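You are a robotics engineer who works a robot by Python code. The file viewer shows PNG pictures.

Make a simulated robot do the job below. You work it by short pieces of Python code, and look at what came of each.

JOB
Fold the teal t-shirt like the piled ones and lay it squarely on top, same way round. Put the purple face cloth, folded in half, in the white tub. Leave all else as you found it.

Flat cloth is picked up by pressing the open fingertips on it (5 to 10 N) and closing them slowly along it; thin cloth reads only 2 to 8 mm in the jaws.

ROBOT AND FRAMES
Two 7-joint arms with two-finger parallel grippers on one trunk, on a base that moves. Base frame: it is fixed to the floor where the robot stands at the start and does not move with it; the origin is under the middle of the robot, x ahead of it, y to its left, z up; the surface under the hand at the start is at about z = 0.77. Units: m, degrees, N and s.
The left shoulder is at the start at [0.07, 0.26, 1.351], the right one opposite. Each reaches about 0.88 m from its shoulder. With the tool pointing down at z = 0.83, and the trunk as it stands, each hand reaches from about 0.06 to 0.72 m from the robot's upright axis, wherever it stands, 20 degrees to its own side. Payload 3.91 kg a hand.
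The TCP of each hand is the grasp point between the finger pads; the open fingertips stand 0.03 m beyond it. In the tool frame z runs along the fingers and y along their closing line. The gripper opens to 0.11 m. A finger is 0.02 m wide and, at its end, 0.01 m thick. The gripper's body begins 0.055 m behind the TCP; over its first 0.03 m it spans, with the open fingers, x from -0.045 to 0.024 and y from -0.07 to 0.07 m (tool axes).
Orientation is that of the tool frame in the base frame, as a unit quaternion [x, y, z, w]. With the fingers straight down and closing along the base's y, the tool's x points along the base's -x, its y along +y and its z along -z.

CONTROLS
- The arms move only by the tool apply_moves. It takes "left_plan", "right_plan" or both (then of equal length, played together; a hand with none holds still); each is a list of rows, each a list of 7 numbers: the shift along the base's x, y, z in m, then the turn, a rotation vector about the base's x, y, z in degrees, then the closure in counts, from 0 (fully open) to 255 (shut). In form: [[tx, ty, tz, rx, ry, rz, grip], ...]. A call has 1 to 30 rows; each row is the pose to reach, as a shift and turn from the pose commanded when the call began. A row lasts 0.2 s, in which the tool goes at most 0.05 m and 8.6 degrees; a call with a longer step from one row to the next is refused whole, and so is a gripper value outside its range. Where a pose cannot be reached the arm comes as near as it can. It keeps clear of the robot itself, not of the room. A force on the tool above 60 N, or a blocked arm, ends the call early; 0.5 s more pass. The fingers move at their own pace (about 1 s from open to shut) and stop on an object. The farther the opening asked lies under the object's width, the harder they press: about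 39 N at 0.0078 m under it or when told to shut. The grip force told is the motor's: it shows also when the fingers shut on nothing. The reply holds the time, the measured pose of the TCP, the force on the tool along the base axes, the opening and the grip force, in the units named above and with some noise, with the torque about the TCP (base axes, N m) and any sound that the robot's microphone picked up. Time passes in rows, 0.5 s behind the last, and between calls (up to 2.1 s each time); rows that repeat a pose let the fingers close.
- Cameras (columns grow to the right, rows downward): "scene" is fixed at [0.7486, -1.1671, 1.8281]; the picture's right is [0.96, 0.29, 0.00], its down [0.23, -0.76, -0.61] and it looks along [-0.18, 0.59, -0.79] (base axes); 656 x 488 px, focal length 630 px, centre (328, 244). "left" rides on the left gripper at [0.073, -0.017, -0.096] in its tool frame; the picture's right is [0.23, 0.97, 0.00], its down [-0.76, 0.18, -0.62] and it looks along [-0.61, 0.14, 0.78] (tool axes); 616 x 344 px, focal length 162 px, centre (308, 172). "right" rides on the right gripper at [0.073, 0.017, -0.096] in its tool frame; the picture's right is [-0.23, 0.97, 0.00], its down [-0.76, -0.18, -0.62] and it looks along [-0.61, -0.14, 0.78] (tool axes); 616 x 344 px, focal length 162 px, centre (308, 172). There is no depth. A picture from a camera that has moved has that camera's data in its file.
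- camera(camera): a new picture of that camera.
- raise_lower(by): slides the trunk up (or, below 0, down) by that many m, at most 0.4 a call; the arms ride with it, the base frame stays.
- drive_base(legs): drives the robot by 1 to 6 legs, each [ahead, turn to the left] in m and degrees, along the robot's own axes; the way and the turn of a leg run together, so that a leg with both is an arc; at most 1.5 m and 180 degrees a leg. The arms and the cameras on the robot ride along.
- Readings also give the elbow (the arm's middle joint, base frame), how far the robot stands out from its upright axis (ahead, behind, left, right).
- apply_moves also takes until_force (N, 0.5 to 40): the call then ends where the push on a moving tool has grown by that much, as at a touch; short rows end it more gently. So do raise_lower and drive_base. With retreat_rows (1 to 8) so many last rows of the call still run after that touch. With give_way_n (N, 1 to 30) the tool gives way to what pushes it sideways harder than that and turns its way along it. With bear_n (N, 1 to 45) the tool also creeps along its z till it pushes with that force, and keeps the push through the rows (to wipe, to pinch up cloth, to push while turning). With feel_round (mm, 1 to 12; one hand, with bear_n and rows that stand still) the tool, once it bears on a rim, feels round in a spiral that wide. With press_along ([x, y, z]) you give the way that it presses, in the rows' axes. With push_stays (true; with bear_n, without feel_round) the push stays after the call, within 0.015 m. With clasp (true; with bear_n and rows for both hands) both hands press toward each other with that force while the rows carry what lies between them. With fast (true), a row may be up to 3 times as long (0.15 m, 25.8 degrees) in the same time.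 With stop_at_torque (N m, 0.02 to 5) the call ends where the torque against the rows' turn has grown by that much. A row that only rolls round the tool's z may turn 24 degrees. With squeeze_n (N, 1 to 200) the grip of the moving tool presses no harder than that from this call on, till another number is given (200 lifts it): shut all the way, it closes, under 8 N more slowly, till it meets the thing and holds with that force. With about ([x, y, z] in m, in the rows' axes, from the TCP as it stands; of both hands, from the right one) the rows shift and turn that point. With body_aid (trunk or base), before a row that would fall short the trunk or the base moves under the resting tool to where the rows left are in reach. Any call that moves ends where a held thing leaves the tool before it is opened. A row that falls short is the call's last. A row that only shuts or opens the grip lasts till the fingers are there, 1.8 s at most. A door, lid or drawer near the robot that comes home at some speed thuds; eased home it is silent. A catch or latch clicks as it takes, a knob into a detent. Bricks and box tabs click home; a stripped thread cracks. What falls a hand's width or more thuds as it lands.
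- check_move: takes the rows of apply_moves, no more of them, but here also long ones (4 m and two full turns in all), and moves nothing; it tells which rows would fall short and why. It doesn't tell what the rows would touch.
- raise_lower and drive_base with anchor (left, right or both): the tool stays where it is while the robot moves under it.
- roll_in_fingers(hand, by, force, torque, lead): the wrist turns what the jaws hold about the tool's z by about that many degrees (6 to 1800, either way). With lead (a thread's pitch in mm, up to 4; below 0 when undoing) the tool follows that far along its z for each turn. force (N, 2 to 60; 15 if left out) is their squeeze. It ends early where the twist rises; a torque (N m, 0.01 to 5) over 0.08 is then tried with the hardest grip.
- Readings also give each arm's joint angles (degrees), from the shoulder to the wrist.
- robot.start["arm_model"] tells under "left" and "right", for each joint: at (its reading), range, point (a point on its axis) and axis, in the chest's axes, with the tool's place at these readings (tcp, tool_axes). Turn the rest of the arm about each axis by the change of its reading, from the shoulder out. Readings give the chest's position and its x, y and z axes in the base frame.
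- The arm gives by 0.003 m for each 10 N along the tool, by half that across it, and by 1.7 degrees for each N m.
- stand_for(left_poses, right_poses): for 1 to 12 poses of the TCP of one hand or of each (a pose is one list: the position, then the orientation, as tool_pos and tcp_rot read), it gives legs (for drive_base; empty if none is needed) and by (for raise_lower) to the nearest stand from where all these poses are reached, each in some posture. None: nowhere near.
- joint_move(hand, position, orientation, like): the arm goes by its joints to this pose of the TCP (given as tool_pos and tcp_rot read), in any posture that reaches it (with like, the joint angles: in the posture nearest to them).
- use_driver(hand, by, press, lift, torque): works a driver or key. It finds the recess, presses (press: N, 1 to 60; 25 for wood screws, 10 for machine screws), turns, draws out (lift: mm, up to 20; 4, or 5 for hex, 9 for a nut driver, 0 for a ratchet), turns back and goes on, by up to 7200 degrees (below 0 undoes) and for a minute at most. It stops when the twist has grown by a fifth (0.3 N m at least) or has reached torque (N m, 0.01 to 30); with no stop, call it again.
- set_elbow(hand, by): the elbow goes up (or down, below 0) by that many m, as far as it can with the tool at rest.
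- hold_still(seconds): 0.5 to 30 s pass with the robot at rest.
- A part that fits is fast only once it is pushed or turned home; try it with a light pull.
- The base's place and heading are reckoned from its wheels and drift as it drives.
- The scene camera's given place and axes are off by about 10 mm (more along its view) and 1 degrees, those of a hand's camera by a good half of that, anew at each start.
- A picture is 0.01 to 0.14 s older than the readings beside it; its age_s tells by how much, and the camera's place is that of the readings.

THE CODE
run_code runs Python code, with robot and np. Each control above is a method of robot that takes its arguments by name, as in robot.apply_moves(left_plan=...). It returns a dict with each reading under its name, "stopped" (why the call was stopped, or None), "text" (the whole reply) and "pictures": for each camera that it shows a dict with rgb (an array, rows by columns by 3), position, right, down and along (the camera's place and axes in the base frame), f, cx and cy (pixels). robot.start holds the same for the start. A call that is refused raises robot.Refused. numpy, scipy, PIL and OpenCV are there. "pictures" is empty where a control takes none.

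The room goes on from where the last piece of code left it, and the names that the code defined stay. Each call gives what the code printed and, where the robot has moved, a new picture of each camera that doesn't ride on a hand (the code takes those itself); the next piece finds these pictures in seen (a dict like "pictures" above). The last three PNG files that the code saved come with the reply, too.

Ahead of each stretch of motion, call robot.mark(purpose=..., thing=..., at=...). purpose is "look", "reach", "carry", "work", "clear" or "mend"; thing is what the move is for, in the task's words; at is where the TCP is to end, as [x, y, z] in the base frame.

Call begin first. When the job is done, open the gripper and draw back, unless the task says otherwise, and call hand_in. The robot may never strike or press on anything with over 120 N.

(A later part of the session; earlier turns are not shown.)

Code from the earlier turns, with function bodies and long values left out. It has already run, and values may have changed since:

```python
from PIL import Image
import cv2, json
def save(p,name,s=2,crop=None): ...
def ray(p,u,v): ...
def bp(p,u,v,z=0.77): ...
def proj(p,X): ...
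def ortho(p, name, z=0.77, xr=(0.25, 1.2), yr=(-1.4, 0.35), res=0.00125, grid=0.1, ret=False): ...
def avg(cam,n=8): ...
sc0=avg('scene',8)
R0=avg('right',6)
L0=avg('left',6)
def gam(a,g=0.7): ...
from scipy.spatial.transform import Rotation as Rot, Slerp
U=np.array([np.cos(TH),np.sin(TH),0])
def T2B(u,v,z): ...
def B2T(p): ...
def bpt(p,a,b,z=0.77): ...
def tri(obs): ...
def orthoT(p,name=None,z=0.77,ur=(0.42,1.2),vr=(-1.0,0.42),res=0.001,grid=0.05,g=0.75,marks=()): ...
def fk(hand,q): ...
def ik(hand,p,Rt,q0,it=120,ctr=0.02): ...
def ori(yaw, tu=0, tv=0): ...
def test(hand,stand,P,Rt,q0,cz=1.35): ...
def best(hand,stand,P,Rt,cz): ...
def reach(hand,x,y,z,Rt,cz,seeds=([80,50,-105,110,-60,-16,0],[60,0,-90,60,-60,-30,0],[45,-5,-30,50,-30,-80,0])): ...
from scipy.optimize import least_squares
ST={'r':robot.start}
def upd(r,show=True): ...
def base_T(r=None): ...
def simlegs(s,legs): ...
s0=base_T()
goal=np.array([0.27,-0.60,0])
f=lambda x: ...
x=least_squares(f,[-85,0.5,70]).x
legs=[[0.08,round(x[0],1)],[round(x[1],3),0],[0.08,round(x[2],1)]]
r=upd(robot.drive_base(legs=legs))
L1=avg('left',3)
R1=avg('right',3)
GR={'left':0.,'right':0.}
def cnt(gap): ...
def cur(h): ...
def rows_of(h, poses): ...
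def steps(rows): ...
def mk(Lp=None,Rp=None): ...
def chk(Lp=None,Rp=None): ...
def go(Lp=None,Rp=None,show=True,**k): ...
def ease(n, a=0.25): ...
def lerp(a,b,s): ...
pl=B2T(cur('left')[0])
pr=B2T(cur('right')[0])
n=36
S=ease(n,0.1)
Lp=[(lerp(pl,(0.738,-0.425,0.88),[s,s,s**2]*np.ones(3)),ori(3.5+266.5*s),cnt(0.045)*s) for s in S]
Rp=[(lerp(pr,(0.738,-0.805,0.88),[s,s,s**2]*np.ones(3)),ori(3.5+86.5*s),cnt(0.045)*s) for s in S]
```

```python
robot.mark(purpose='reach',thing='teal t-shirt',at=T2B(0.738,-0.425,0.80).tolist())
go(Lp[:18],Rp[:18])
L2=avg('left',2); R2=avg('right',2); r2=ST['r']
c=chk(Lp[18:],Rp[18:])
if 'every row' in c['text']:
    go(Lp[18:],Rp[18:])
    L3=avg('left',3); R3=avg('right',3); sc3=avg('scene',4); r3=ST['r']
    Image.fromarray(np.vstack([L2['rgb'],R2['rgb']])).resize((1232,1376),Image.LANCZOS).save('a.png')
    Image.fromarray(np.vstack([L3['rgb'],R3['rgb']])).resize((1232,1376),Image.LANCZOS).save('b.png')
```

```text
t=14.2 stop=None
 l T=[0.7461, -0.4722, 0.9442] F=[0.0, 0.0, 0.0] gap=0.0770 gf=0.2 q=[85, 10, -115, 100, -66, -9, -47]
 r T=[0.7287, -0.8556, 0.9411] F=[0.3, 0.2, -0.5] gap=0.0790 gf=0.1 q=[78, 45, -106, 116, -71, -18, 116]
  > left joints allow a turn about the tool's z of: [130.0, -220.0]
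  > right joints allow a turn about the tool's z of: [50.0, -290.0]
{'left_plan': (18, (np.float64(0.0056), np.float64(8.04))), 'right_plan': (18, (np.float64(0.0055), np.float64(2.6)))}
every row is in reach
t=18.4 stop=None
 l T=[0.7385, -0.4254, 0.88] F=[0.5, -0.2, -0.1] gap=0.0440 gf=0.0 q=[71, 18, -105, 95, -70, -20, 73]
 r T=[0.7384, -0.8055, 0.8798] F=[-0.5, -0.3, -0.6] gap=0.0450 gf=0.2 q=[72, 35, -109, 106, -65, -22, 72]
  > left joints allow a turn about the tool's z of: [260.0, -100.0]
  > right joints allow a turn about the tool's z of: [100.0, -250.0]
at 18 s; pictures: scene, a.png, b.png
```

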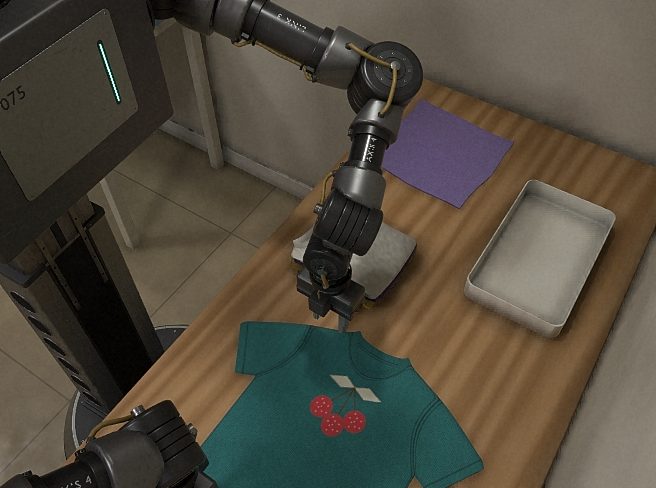

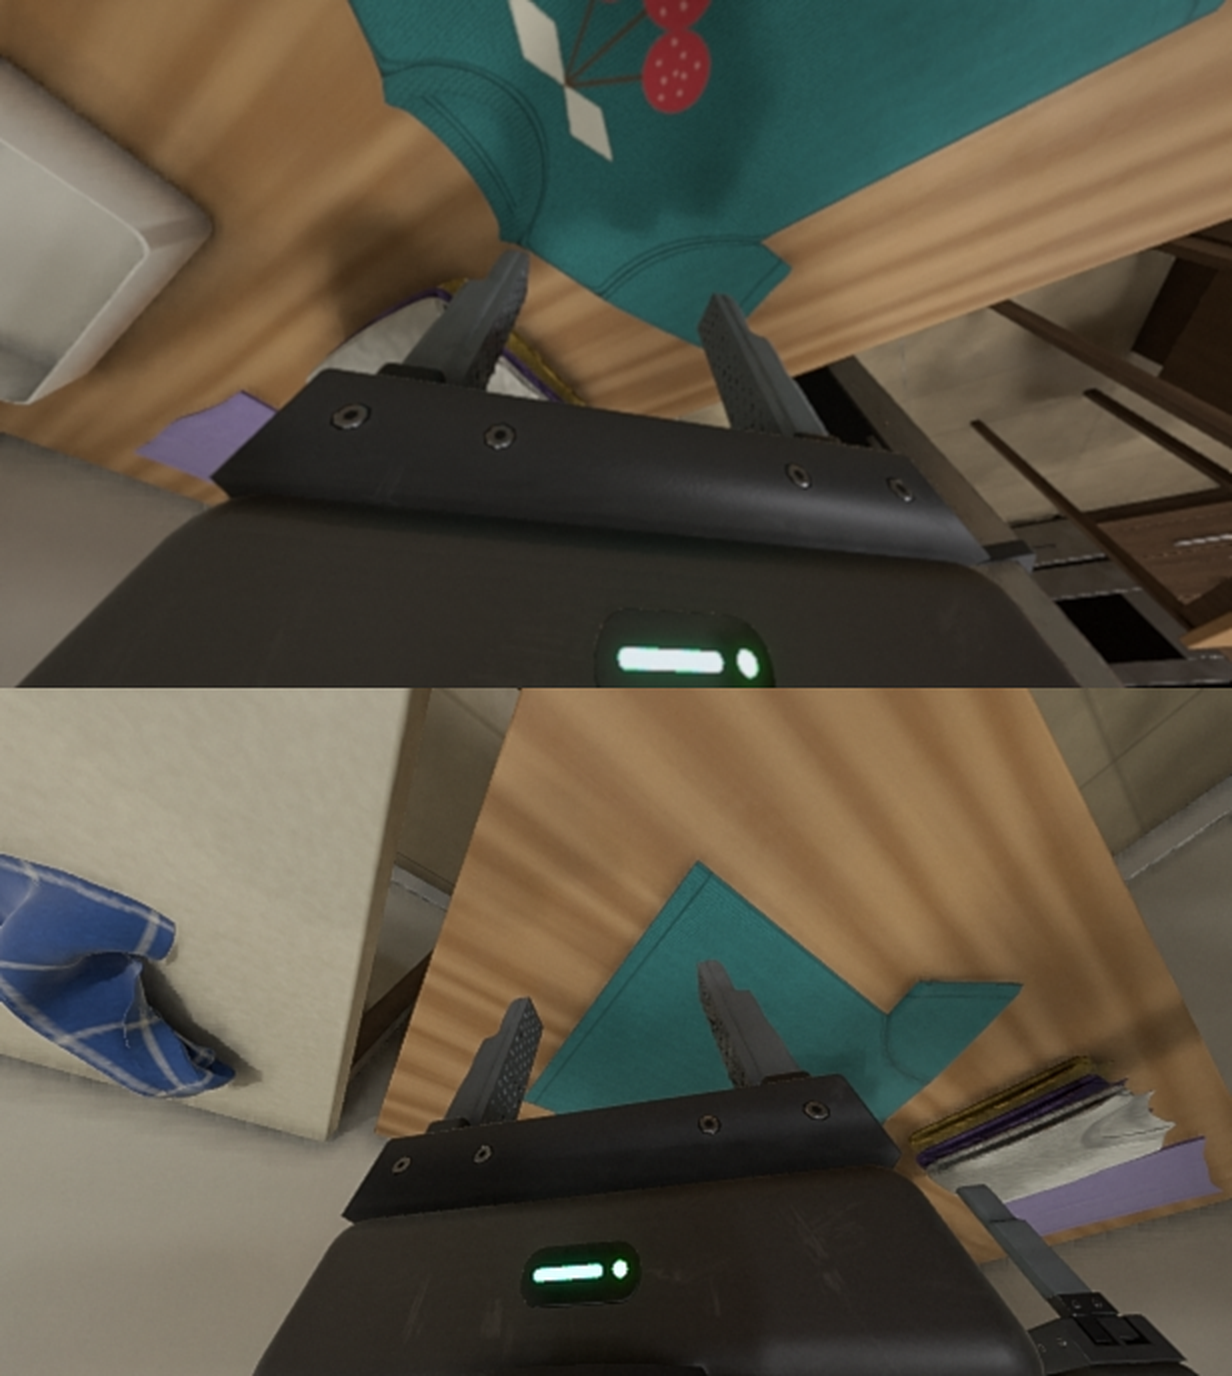

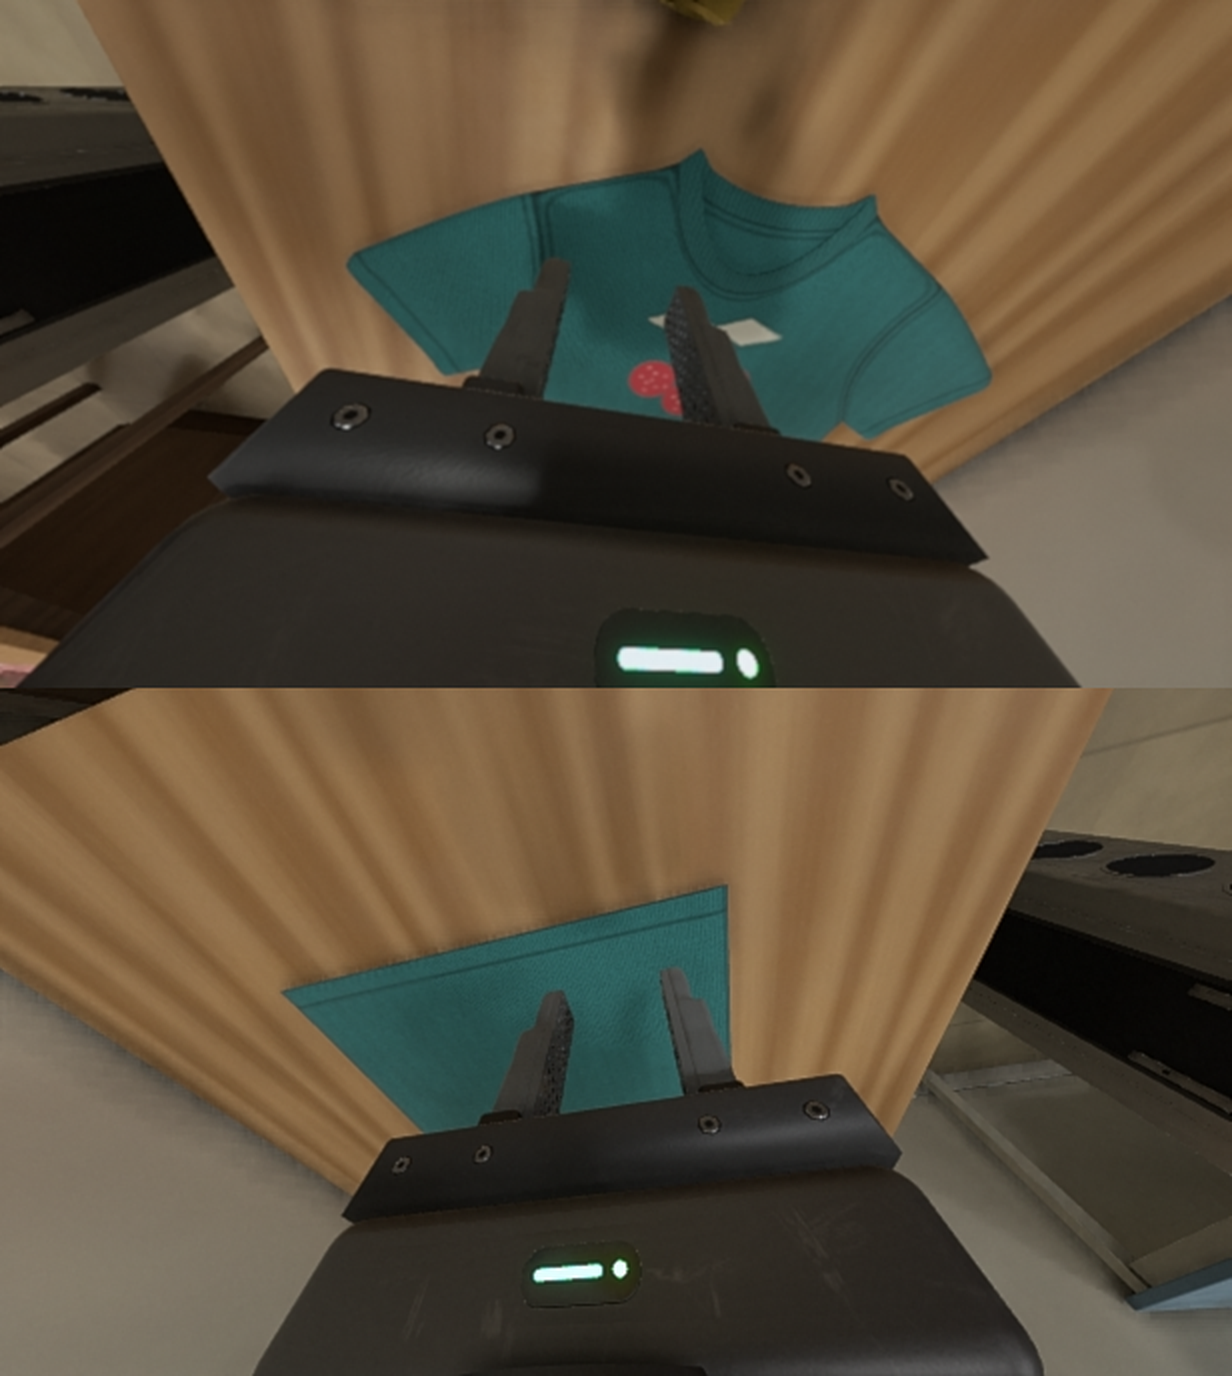

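```python
def half(d,oy=0): return {k:(a/2,(b-oy)/2) for k,(a,b) in d.items()}
OBS=[]
d={k:(220+a/5,300+b/5) for k,(a,b) in dict(CN=(700,157),CF=(945,291),AN=(178,376),AF=(972,878),ST=(675,438),LN=(549,374),LF=(805,512),SN1=(103,115),SN2=(76,358),SF1=(1319,838)).items()}
d.update({k:(a/2.2,b/2.2) for k,(a,b) in dict(P1=(795,345),P2=(925,218),P3=(1131,314),P4=(1012,458)).items()})
OBS.append(('scene',0,sc0,d))
OBS.append(('left',1,L1,half(dict(CN=(761,264),CF=(711,349),AN=(602,28),AF=(533,383),HF=(294,336),ST=(636,285),LN=(653,234),LF=(623,329),P4=(1042,367)))))
OBS.append(('right',1,R1,half(dict(HN=(717,804),AN=(1124,722),ST=(1078,943),LN=(1120,887),LF=(1046,991),CF=(1163,975),SF1=(950,1112),SF2=(903,1098)),688)))
OBS.append(('left',1,L2,half(dict(CF=(386,101),CN=(501,240),ST=(567,86),LN=(612,160),AN=(763,241),SN2=(791,267),P4=(243,392),P3=(136,455)))))
OBS.append(('right',1,R2,half(dict(HN=(698,861),AN=(889,1014),SN2=(918,982),SN1=(1023,984),HF=(527,1104)),688)))
OBS.append(('left',1,L3,half(dict(CN=(701,149),CF=(875,195),LF=(781,338),LN=(648,320),SN1=(347,263),AF=(843,422),SF2=(868,438),SF1=(991,380)))))
OBS.append(('right',1,R3,half(dict(HN=(727,885),HF=(282,992)),688)))
OBS.append(('right',0,R0,half(dict(HN=(76,336),HF=(254,485),AN=(313,343),SN2=(284,318),SN1=(346,275),P1=(889,263),P2=(1132,293)))))
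OBS.append(('left',0,L0,half(dict(P1=(446,211),P2=(689,346)))))
names=sorted({k for o in OBS for k in o[3]})
def corr(p,c,dr=None):
    M=np.stack([p['right'],p['down'],p['along']],1); q=dict(p)
    M2=M@Rot.from_rotvec(c[3:6]).as_matrix(); pos=p['position']+M@c[:3]
    if dr is not None:
        Rz=Rot.from_euler('z',dr[2]).as_matrix(); c0=T2B(0.75,-0.6,0); pos=Rz@(pos-c0)+c0+T2B(dr[0],dr[1],0); M2=Rz@M2
    q['position']=pos; q['right'],q['down'],q['along']=M2.T; return q
X0=[]
for k in names:
    o=[o for o in OBS if k in o[3]][0]; X0+=list(bpt(o[2],*o[3][k])[:2])
def res(x,det=False):
    C={'scene':x[:6],'left':x[6:12],'right':x[12:18]}; dr=x[18:21]; zt=x[21]; P=x[22:].reshape(-1,2); out=[]
    for cam,st,p,d in OBS:
        q=corr(p,C[cam],dr if (st==0 and cam!='scene') else None)
        for k,uv in d.items():
            e=proj(q,T2B(*P[names.index(k)],zt))-uv; out+=list(e/0.6)
            if det and np.abs(e).max()>0.9: print(cam,st,k,np.round(e,1))
    out+=list(x[:3]/0.015)+list(x[3:6]/0.015)
    for i in (6,12): out+=list(x[i:i+3]/0.004)+list(x[i+3:i+6]/0.008)
    out+=list(dr/[0.03,0.03,0.02])+[(zt-0.772)/0.01]
    return np.array(out)
sol=least_squares(res,np.r_[np.zeros(21),0.772,X0],loss='soft_l1'); x=sol.x; res(x,True)
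print(np.round(x[:22],4)); LM=dict(zip(names,np.round(x[22:].reshape(-1,2),4))); print(LM)
CAL={'scene':x[:6],'left':x[6:12],'right':x[12:18]}
sv=corr(sc3,CAL['scene'])
p,Rr=np.array(r3['left_tool_pos']),Rot.from_quat(r3['left_tcp_rot'])
im=cv2.resize(gam(sc3['rgb'])[280:350,290:370],None,fx=12,fy=12,interpolation=cv2.INTER_CUBIC)
for sy in(-1,1):
  for sx in(-1,1):
    for w in (0.022,0.032):
      a=(proj(sv,p+Rr.apply([0.01*sx,w*sy,0.03]))-[290,280])*12; cv2.circle(im,(int(a[0]),int(a[1])),4,(255,0,0),-1)
Image.fromarray(im).save('a.png')
```

```text
left 1 AF [0.9 1.2]
left 1 P4 [ 0.3 -1.1]
right 1 HN [0.2 1.3]
right 1 ST [ 1.2 -0.4]
right 1 SF2 [-2.9 -1. ]
left 1 ST [-0. -1.]
left 1 P4 [-1.2 -0. ]
right 1 HF [-2.1 -2.3]
left 1 LN [ 0.1 -1.1]
left 1 SF2 [ 0.2 -0.9]
left 1 SF1 [-0.1  1. ]
right 0 HN [-1.3 -0.5]
right 0 AN [1.1 0.9]
[ 7.500e-03  8.300e-03 -2.360e-02  2.800e-03 -9.900e-03 -1.300e-02
 -2.700e-03  3.000e-03  6.900e-03  1.320e-02  3.700e-03 -4.000e-04
 -1.300e-03 -4.000e-03 -9.500e-03  6.800e-03  9.500e-03 -8.100e-03
  9.400e-03 -7.100e-03  5.000e-03  7.698e-01]
{'AF': array([ 0.9944, -0.5554]), 'AN': array([ 0.6595, -0.5608]), 'CF': array([ 0.8785, -0.3699]), 'CN': array([ 0.7705, -0.372 ]), 'HF': array([ 0.9928, -0.8186]), 'HN': array([ 0.6653, -0.8229]), 'LF': array([ 0.8805, -0.4758]), 'LN': array([ 0.7743, -0.4823]), 'P1': array([0.5139, 0.0364]), 'P2': array([0.5266, 0.3067]), 'P3': array([0.7976, 0.2912]), 'P4': array([0.7865, 0.0212]), 'SF1': array([ 1.0849, -0.4772]), 'SF2': array([ 1.034 , -0.5679]), 'SN1': array([ 0.5668, -0.4881]), 'SN2': array([ 0.6238, -0.5764]), 'ST': array([ 0.8259, -0.4788])}
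at 18 s; pictures: a.png
```

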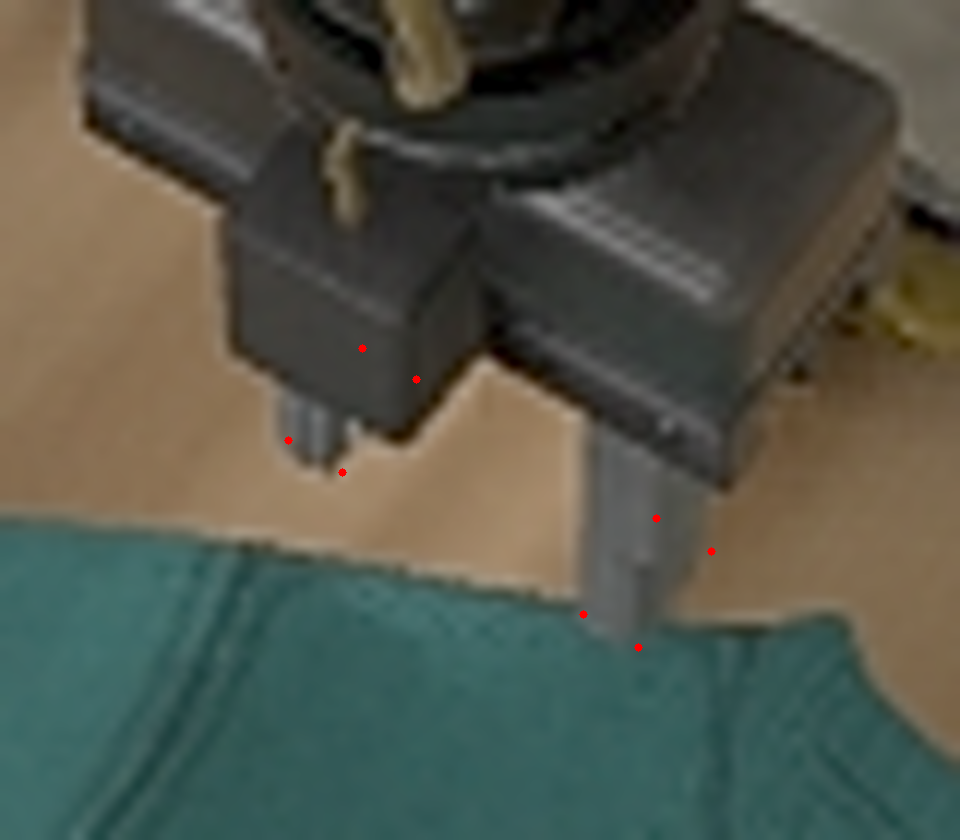

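```python
DR0=x[18:21].copy(); ZT=0.769
def C(p,cam,dr=None): return corr(p,CAL[cam],dr)
s0c=C(sc0,'scene'); R0c=C(R0,'right',DR0); L0c=C(L0,'left',DR0); L1c=C(L1,'left'); R2c=C(R2,'right')
print(tri([(s0c,280+108/8,190+405/8),(R0c,240+272/10,125+250/10)]))
print(tri([(s0c,280+320/8,190+165/8),(R0c,240+840/10,125+288/10)]))
print(tri([(s0c,280+480/8,190+95/8),(R0c,240+1030/10,125+450/10)]))
print(tri([(s0c,280+1090/8,190+395/8),(L0c,565/7,15+1158/7),(L1c,1000/2,347/2)]))
kw=dict(z=0.82,ur=(0.5,0.82),vr=(-0.38,-0.08),res=0.0006,grid=0.02)
Image.fromarray(np.hstack([orthoT(s0c,**kw),orthoT(R0c,**kw),orthoT(L1c,**kw)])).save('a.png')
kw=dict(z=0.772,ur=(0.52,1.12),vr=(-0.87,-0.32),res=0.001,grid=0.05,marks=[(0.7335,-0.425),(0.738,-0.803)])
Image.fromarray(np.hstack([orthoT(C(L3,'left'),**kw),orthoT(C(R3,'right'),**kw)])).save('b.png')
```

```text
(array([ 0.5533, -0.2936,  0.8165]), [array([-0.5,  0.2]), array([0.4, 0.4])])
(array([ 0.5526, -0.1946,  0.8168]), [array([-0.,  0.]), array([0., 0.])])
(array([ 0.5788, -0.1565,  0.8262]), [array([-0.,  0.]), array([0., 0.])])
(array([ 0.7636, -0.1513,  0.8247]), [array([-0.2, -0.8]), array([-0.2,  0.4]), array([-1.6, -0.3])])
at 18 s; pictures: a.png, b.png
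```

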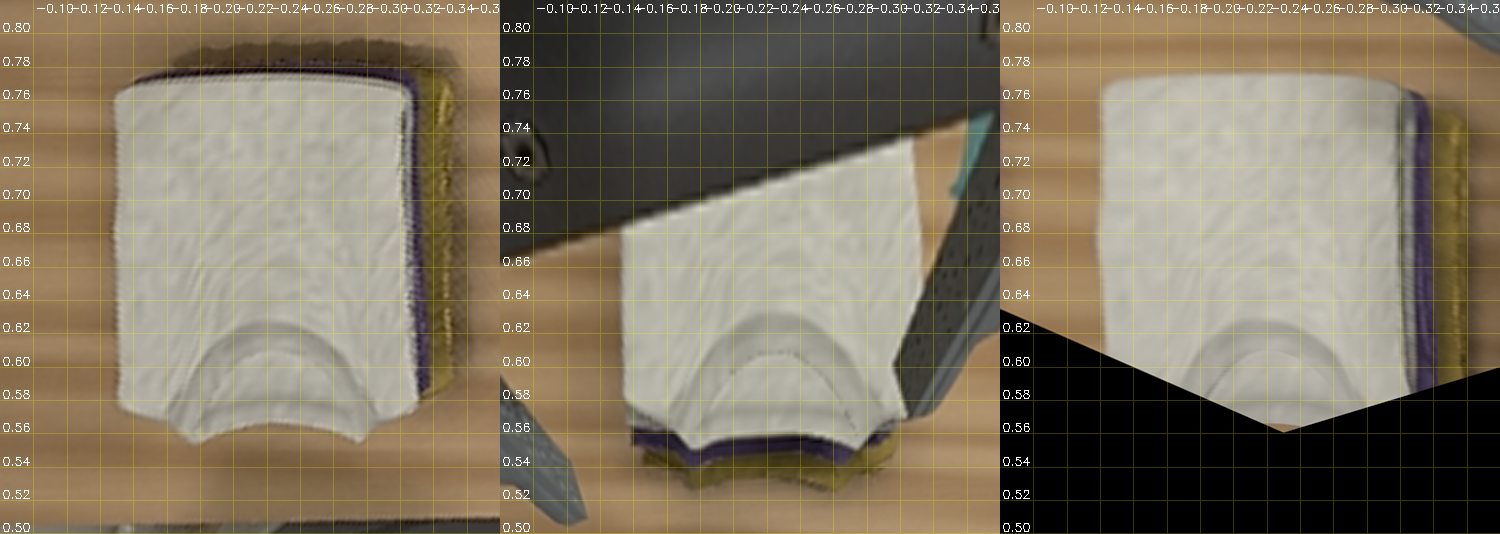

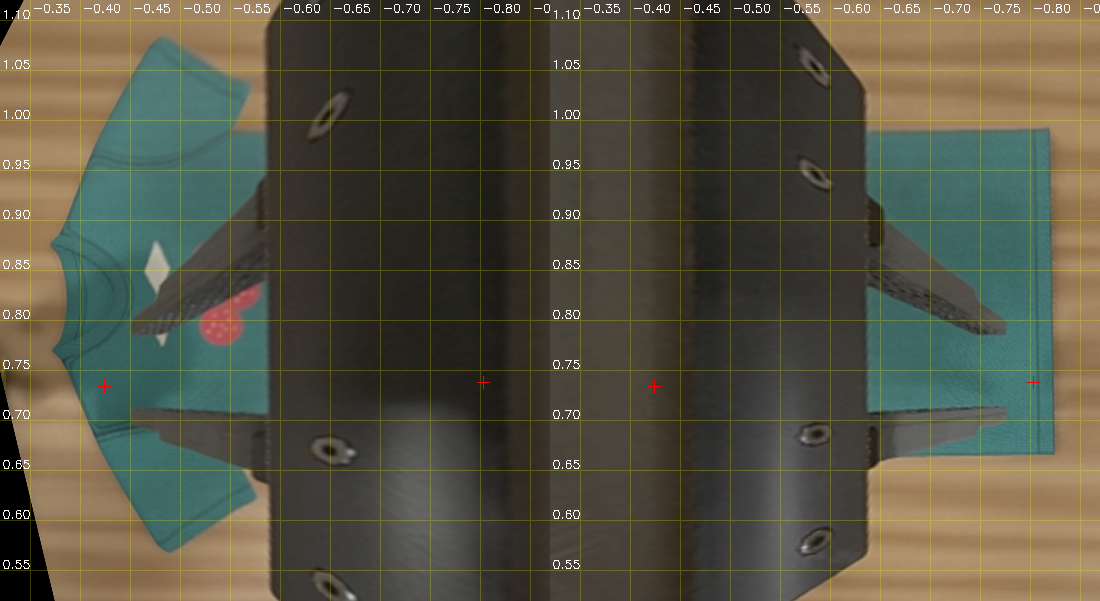

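```python
def line(h,P,Rr=None,g=None,n=8,a=0.3):
    p0,R_=cur(h); p0=B2T(p0); g0=GR[h]; Rr=R_ if Rr is None else Rr; g=g0 if g is None else g
    sl=Slerp([0,1],Rot.concatenate([R_,Rr]))
    return [(lerp(p0,P,s),sl(min(s,1.0)),g0+(g-g0)*s) for s in ease(n,a)]
def stay(h,gs):
    return [[0,0,0,0,0,0,float(g)] for g in gs]
robot.mark(purpose='reach',thing='teal t-shirt',at=T2B(0.733,-0.423,0.80).tolist())
go(line('left',(0.733,-0.423,0.808),ori(270),n=6),line('right',(0.737,-0.803,0.808),ori(90),n=6))
g=GR['left']
r=upd(robot.apply_moves(left_plan=stay('left',[g]*6),right_plan=stay('right',[g]*6),bear_n=7))
def hands(name='a.png',n=2,s=2):
    global Lc,Rc
    Lc=C(avg('left',n),'left'); Rc=C(avg('right',n),'right')
    Image.fromarray(gam(np.vstack([Lc['rgb'],Rc['rgb']]),0.8)).resize((int(616*s),int(688*s)),Image.LANCZOS).save(name)
hands()
```

```text
t=20.0 stop=None
 l T=[0.7318, -0.4224, 0.8078] F=[0.2, -0.1, 0.1] gap=0.0440 gf=0.1 q=[64, 17, -109, 86, -61, -23, 64]
 r T=[0.7374, -0.8027, 0.8082] F=[-0.5, -0.0, -0.5] gap=0.0450 gf=0.0 q=[65, 32, -112, 94, -56, -24, 63]
  > left joints allow a turn about the tool's z of: [250.0, -120.0]
  > right joints allow a turn about the tool's z of: [120.0, -250.0]
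t=21.4 stop=None
 l T=[0.7327, -0.4228, 0.8022] F=[-0.3, 1.0, 7.9] gap=0.0440 gf=0.1 q=[64, 16, -109, 84, -60, -23, 62]
 r T=[0.737, -0.8023, 0.8026] F=[0.8, -1.1, 5.3] gap=0.0450 gf=0.1 q=[64, 32, -112, 93, -55, -24, 62]
  > left joints allow a turn about the tool's z of: [250.0, -130.0]
  > right joints allow a turn about the tool's z of: [120.0, -250.0]
at 21 s; pictures: scene, a.png
```

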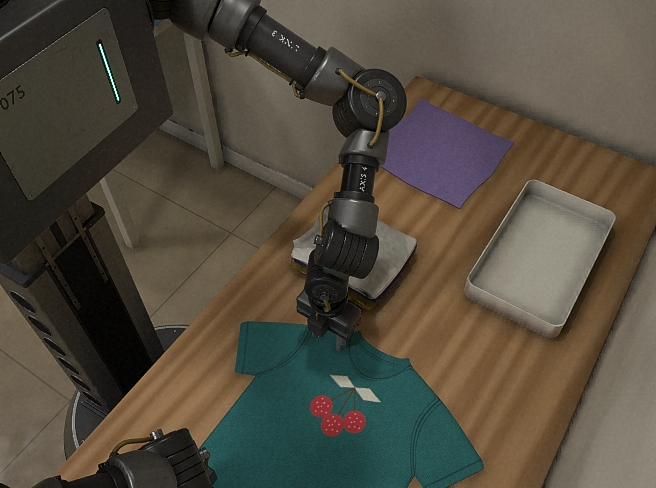

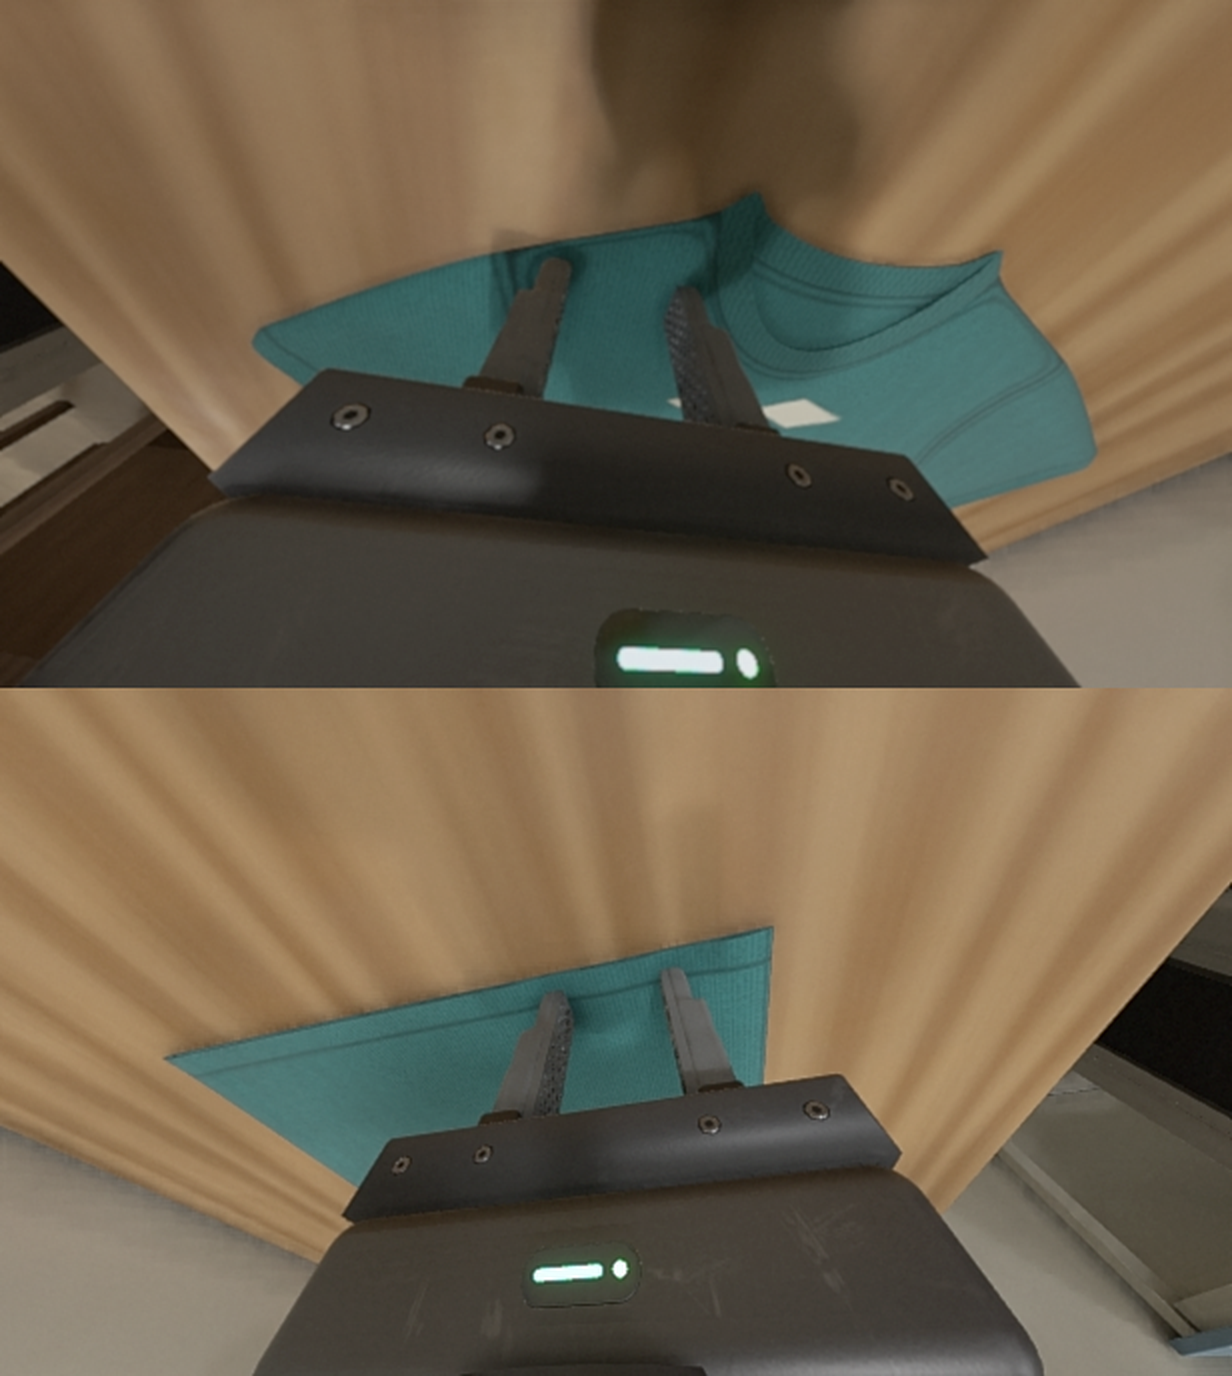

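```python
gs=list(np.linspace(GR['left'],255,11)[1:])+[255]
r=upd(robot.apply_moves(left_plan=stay('left',gs),right_plan=stay('right',gs),bear_n=7)); GR['left']=GR['right']=255.
hands()
```

```text
t=30.6 stop=None
 l T=[0.7324, -0.4233, 0.8022] F=[-1.3, 0.5, 7.2] gap=0.0048 gf=6.8 q=[64, 16, -109, 84, -60, -23, 62]
 r T=[0.7368, -0.8025, 0.8025] F=[-0.9, 0.8, 6.8] gap=0.0032 gf=39.2 q=[64, 32, -111, 93, -55, -24, 62]
  > left joints allow a turn about the tool's z of: [250.0, -130.0]
  > right joints allow a turn about the tool's z of: [120.0, -250.0]
at 31 s; pictures: scene, a.png
```

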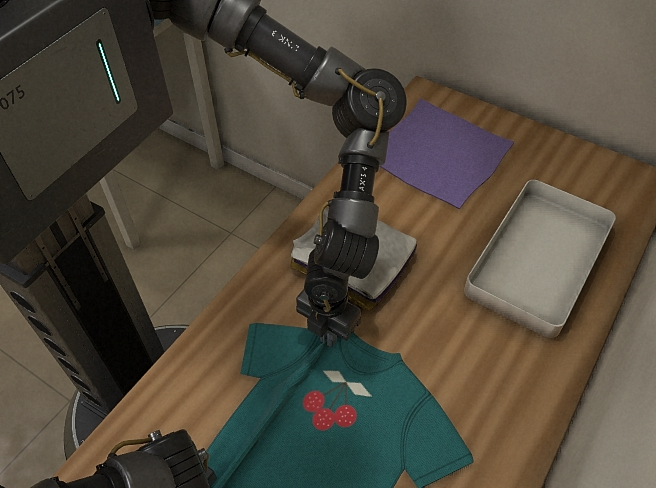

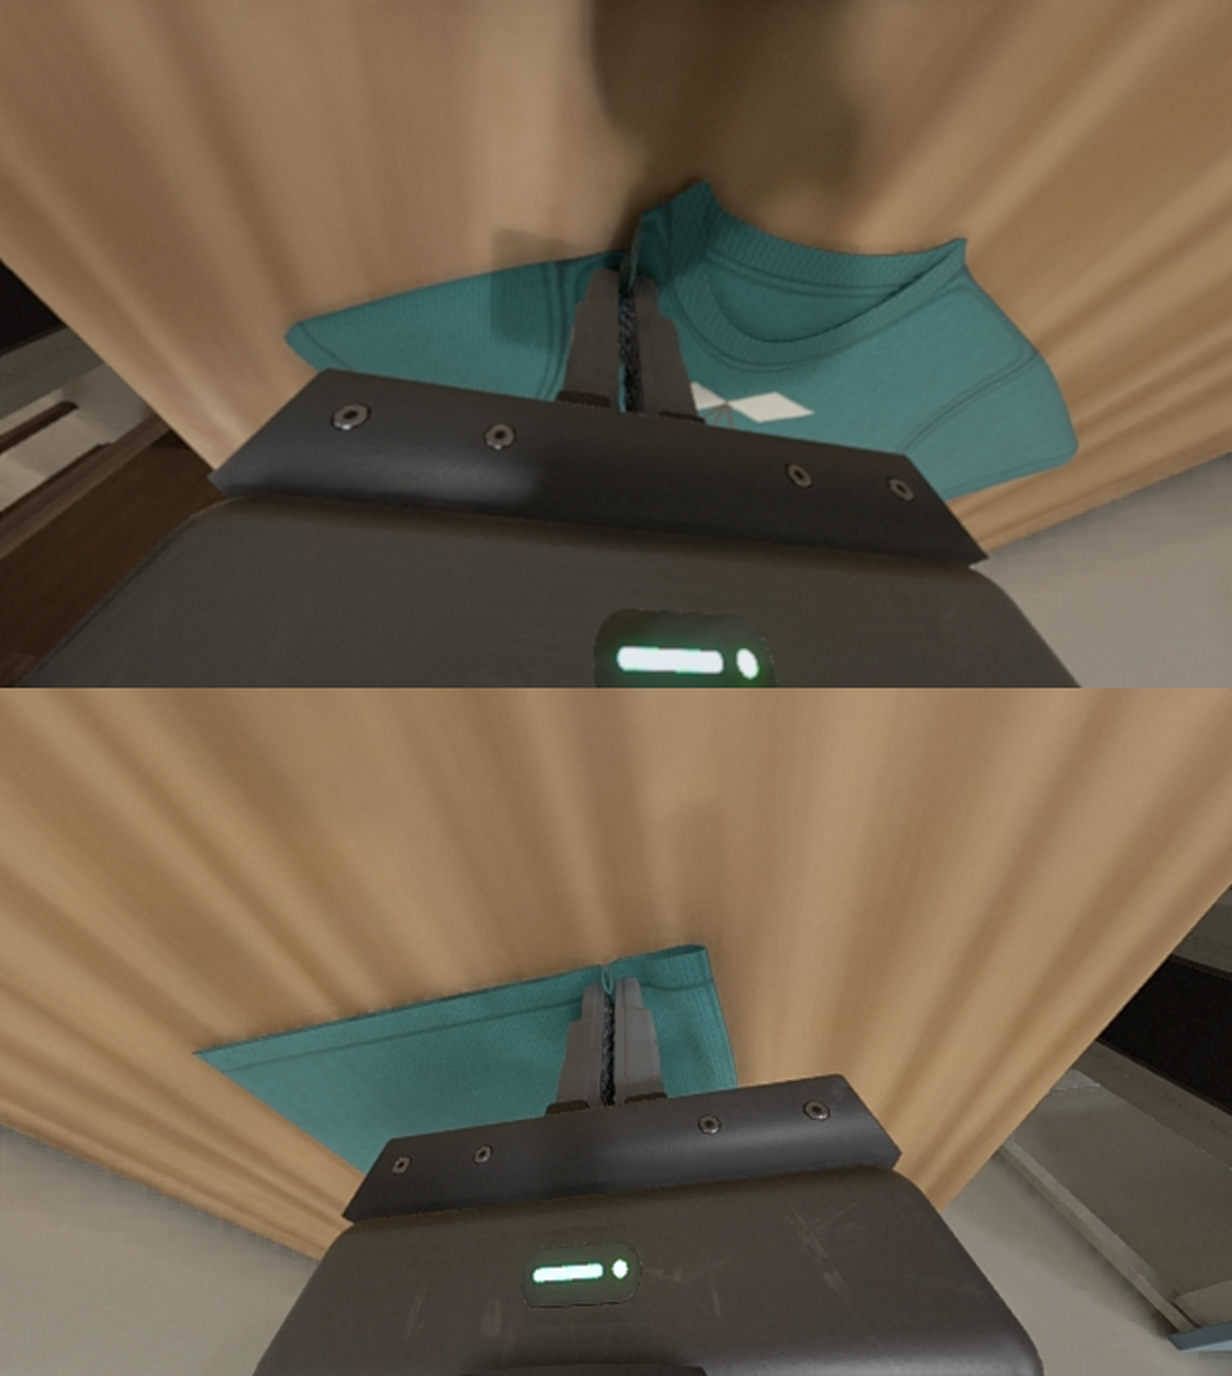

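```python
hands(n=5)
a=cv2.resize(gam(Rc['rgb'])[115:175,260:380],None,fx=10,fy=10,interpolation=cv2.INTER_CUBIC)
b=cv2.resize(gam(Lc['rgb'],0.6)[85:165,260:380],None,fx=10,fy=10,interpolation=cv2.INTER_CUBIC)
Image.fromarray(np.vstack([a,b])).save('a.png')
r=robot.camera(camera='scene'); print(r['text'])
```

```text
taken
at 31 s; pictures: a.png
```

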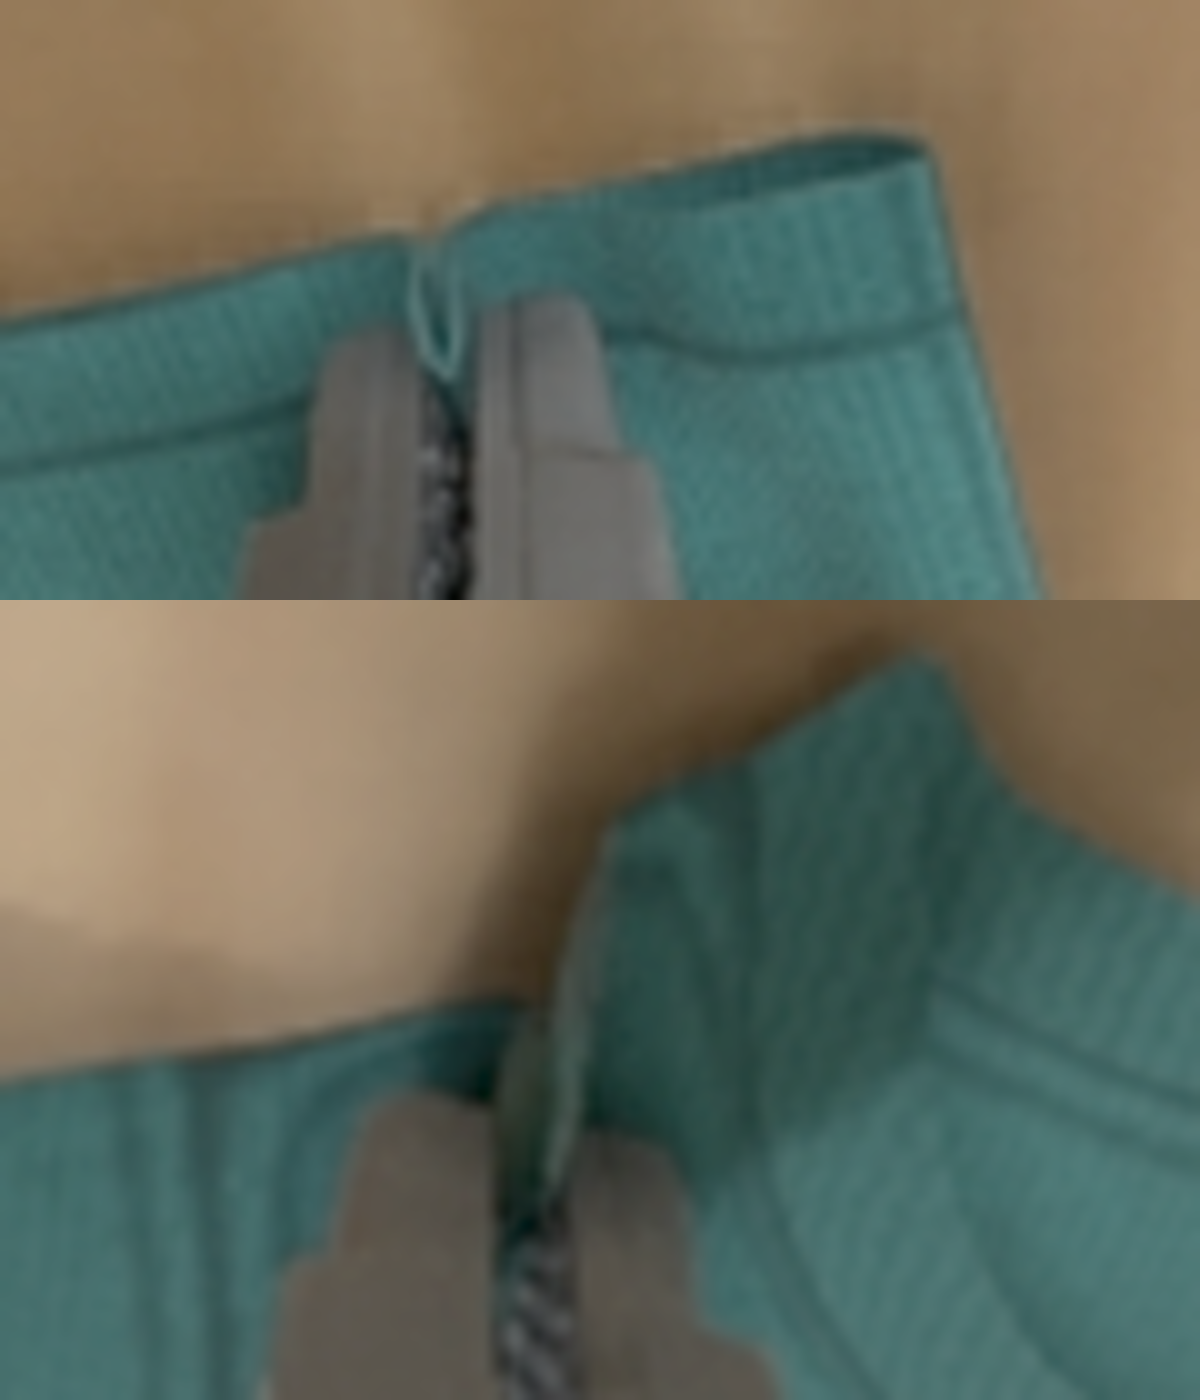

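```python
Lp=line('left',(0.675,-0.421,1.165),ori(270),n=22,a=0.35); Rp=line('right',(0.675,-0.805,1.165),ori(90),n=22,a=0.35)
c=chk(Lp,Rp)
if 'every row' in c['text']:
    robot.mark(purpose='work',thing='teal t-shirt',at=T2B(0.675,-0.421,1.165).tolist())
    go(Lp,Rp); hands()
```

```text
{'left_plan': (22, (np.float64(0.0223), np.float64(0.04))), 'right_plan': (22, (np.float64(0.0224), np.float64(0.02)))}
every row is in reach
t=35.5 stop=None
 l T=[0.6748, -0.42, 1.1623] F=[0.2, -0.9, -0.7] gap=0.0044 gf=5.4 q=[115, 21, -106, 134, -69, 12, 109]
 r T=[0.6751, -0.8054, 1.1611] F=[-0.1, 1.1, -0.8] gap=0.0032 gf=39.2 q=[120, 37, -114, 144, -68, 10, 107]
  > left joints allow a turn about the tool's z of: [280.0, -60.0]
  > right joints allow a turn about the tool's z of: [60.0, -280.0]
at 36 s; pictures: scene, a.png
```

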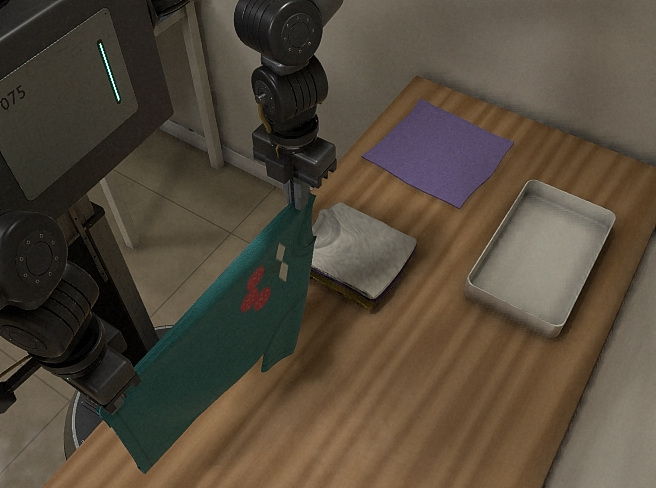

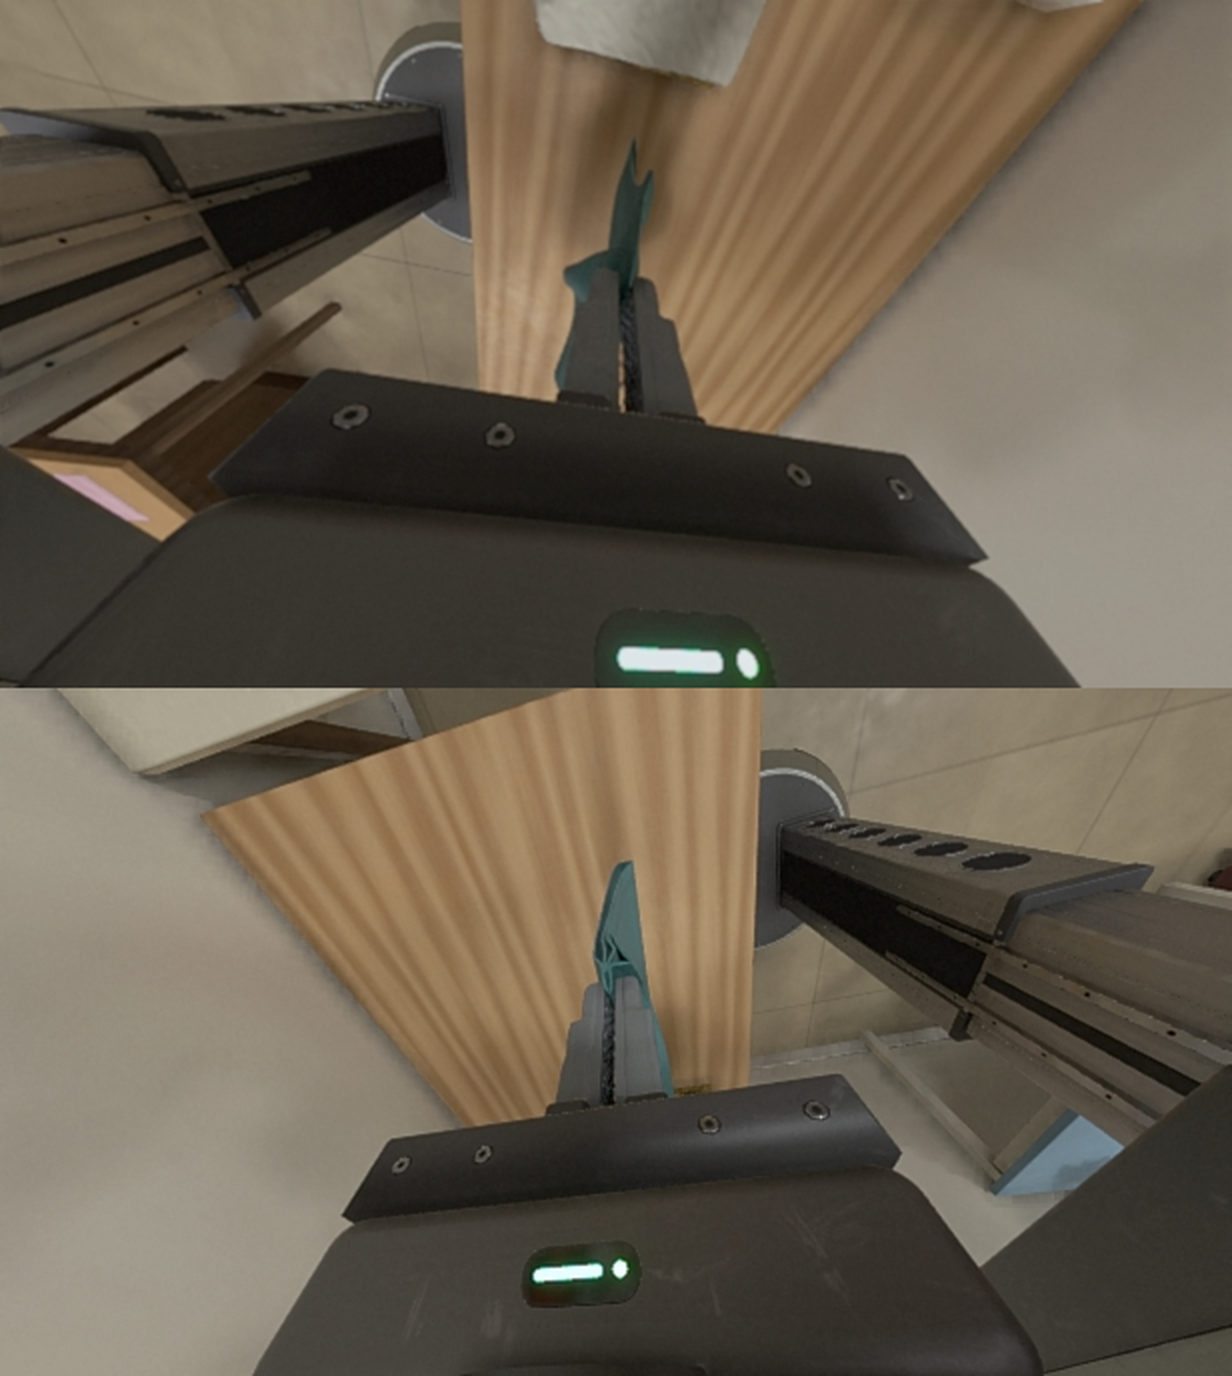

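```python
S=C(avg('scene',4),'scene'); hands(n=3)
save(gam(S['rgb'],0.6),'a.png',4,(70,170,350,488))
a=cv2.resize(gam(Rc['rgb'],0.6)[75:215,260:360],None,fx=7,fy=7,interpolation=cv2.INTER_CUBIC)
b=cv2.resize(gam(Lc['rgb'],0.6)[60:200,260:360],None,fx=7,fy=7,interpolation=cv2.INTER_CUBIC)
Image.fromarray(np.hstack([b,a])).save('b.png')
print(tri([(S,144,473),(Rc,632/2,(861-688)/2)]))
def onu(p,a,b,u):
    d=ray(p,a,b); t=(u-p['position']@U)/(d@U); return np.round(B2T(p['position']+t*d),3)
print(onu(S,264,372,0.675),onu(S,294,352,0.675),onu(S,144,473,0.675))
```

```text
(array([ 0.6556, -0.8155,  0.8642]), [array([ 0.6, -1.2]), array([-0.3, -0.9])])
[ 0.675 -0.552  0.786] [ 0.675 -0.463  0.725] [ 0.675 -0.822  0.909]
at 36 s; pictures: a.png, b.png
```

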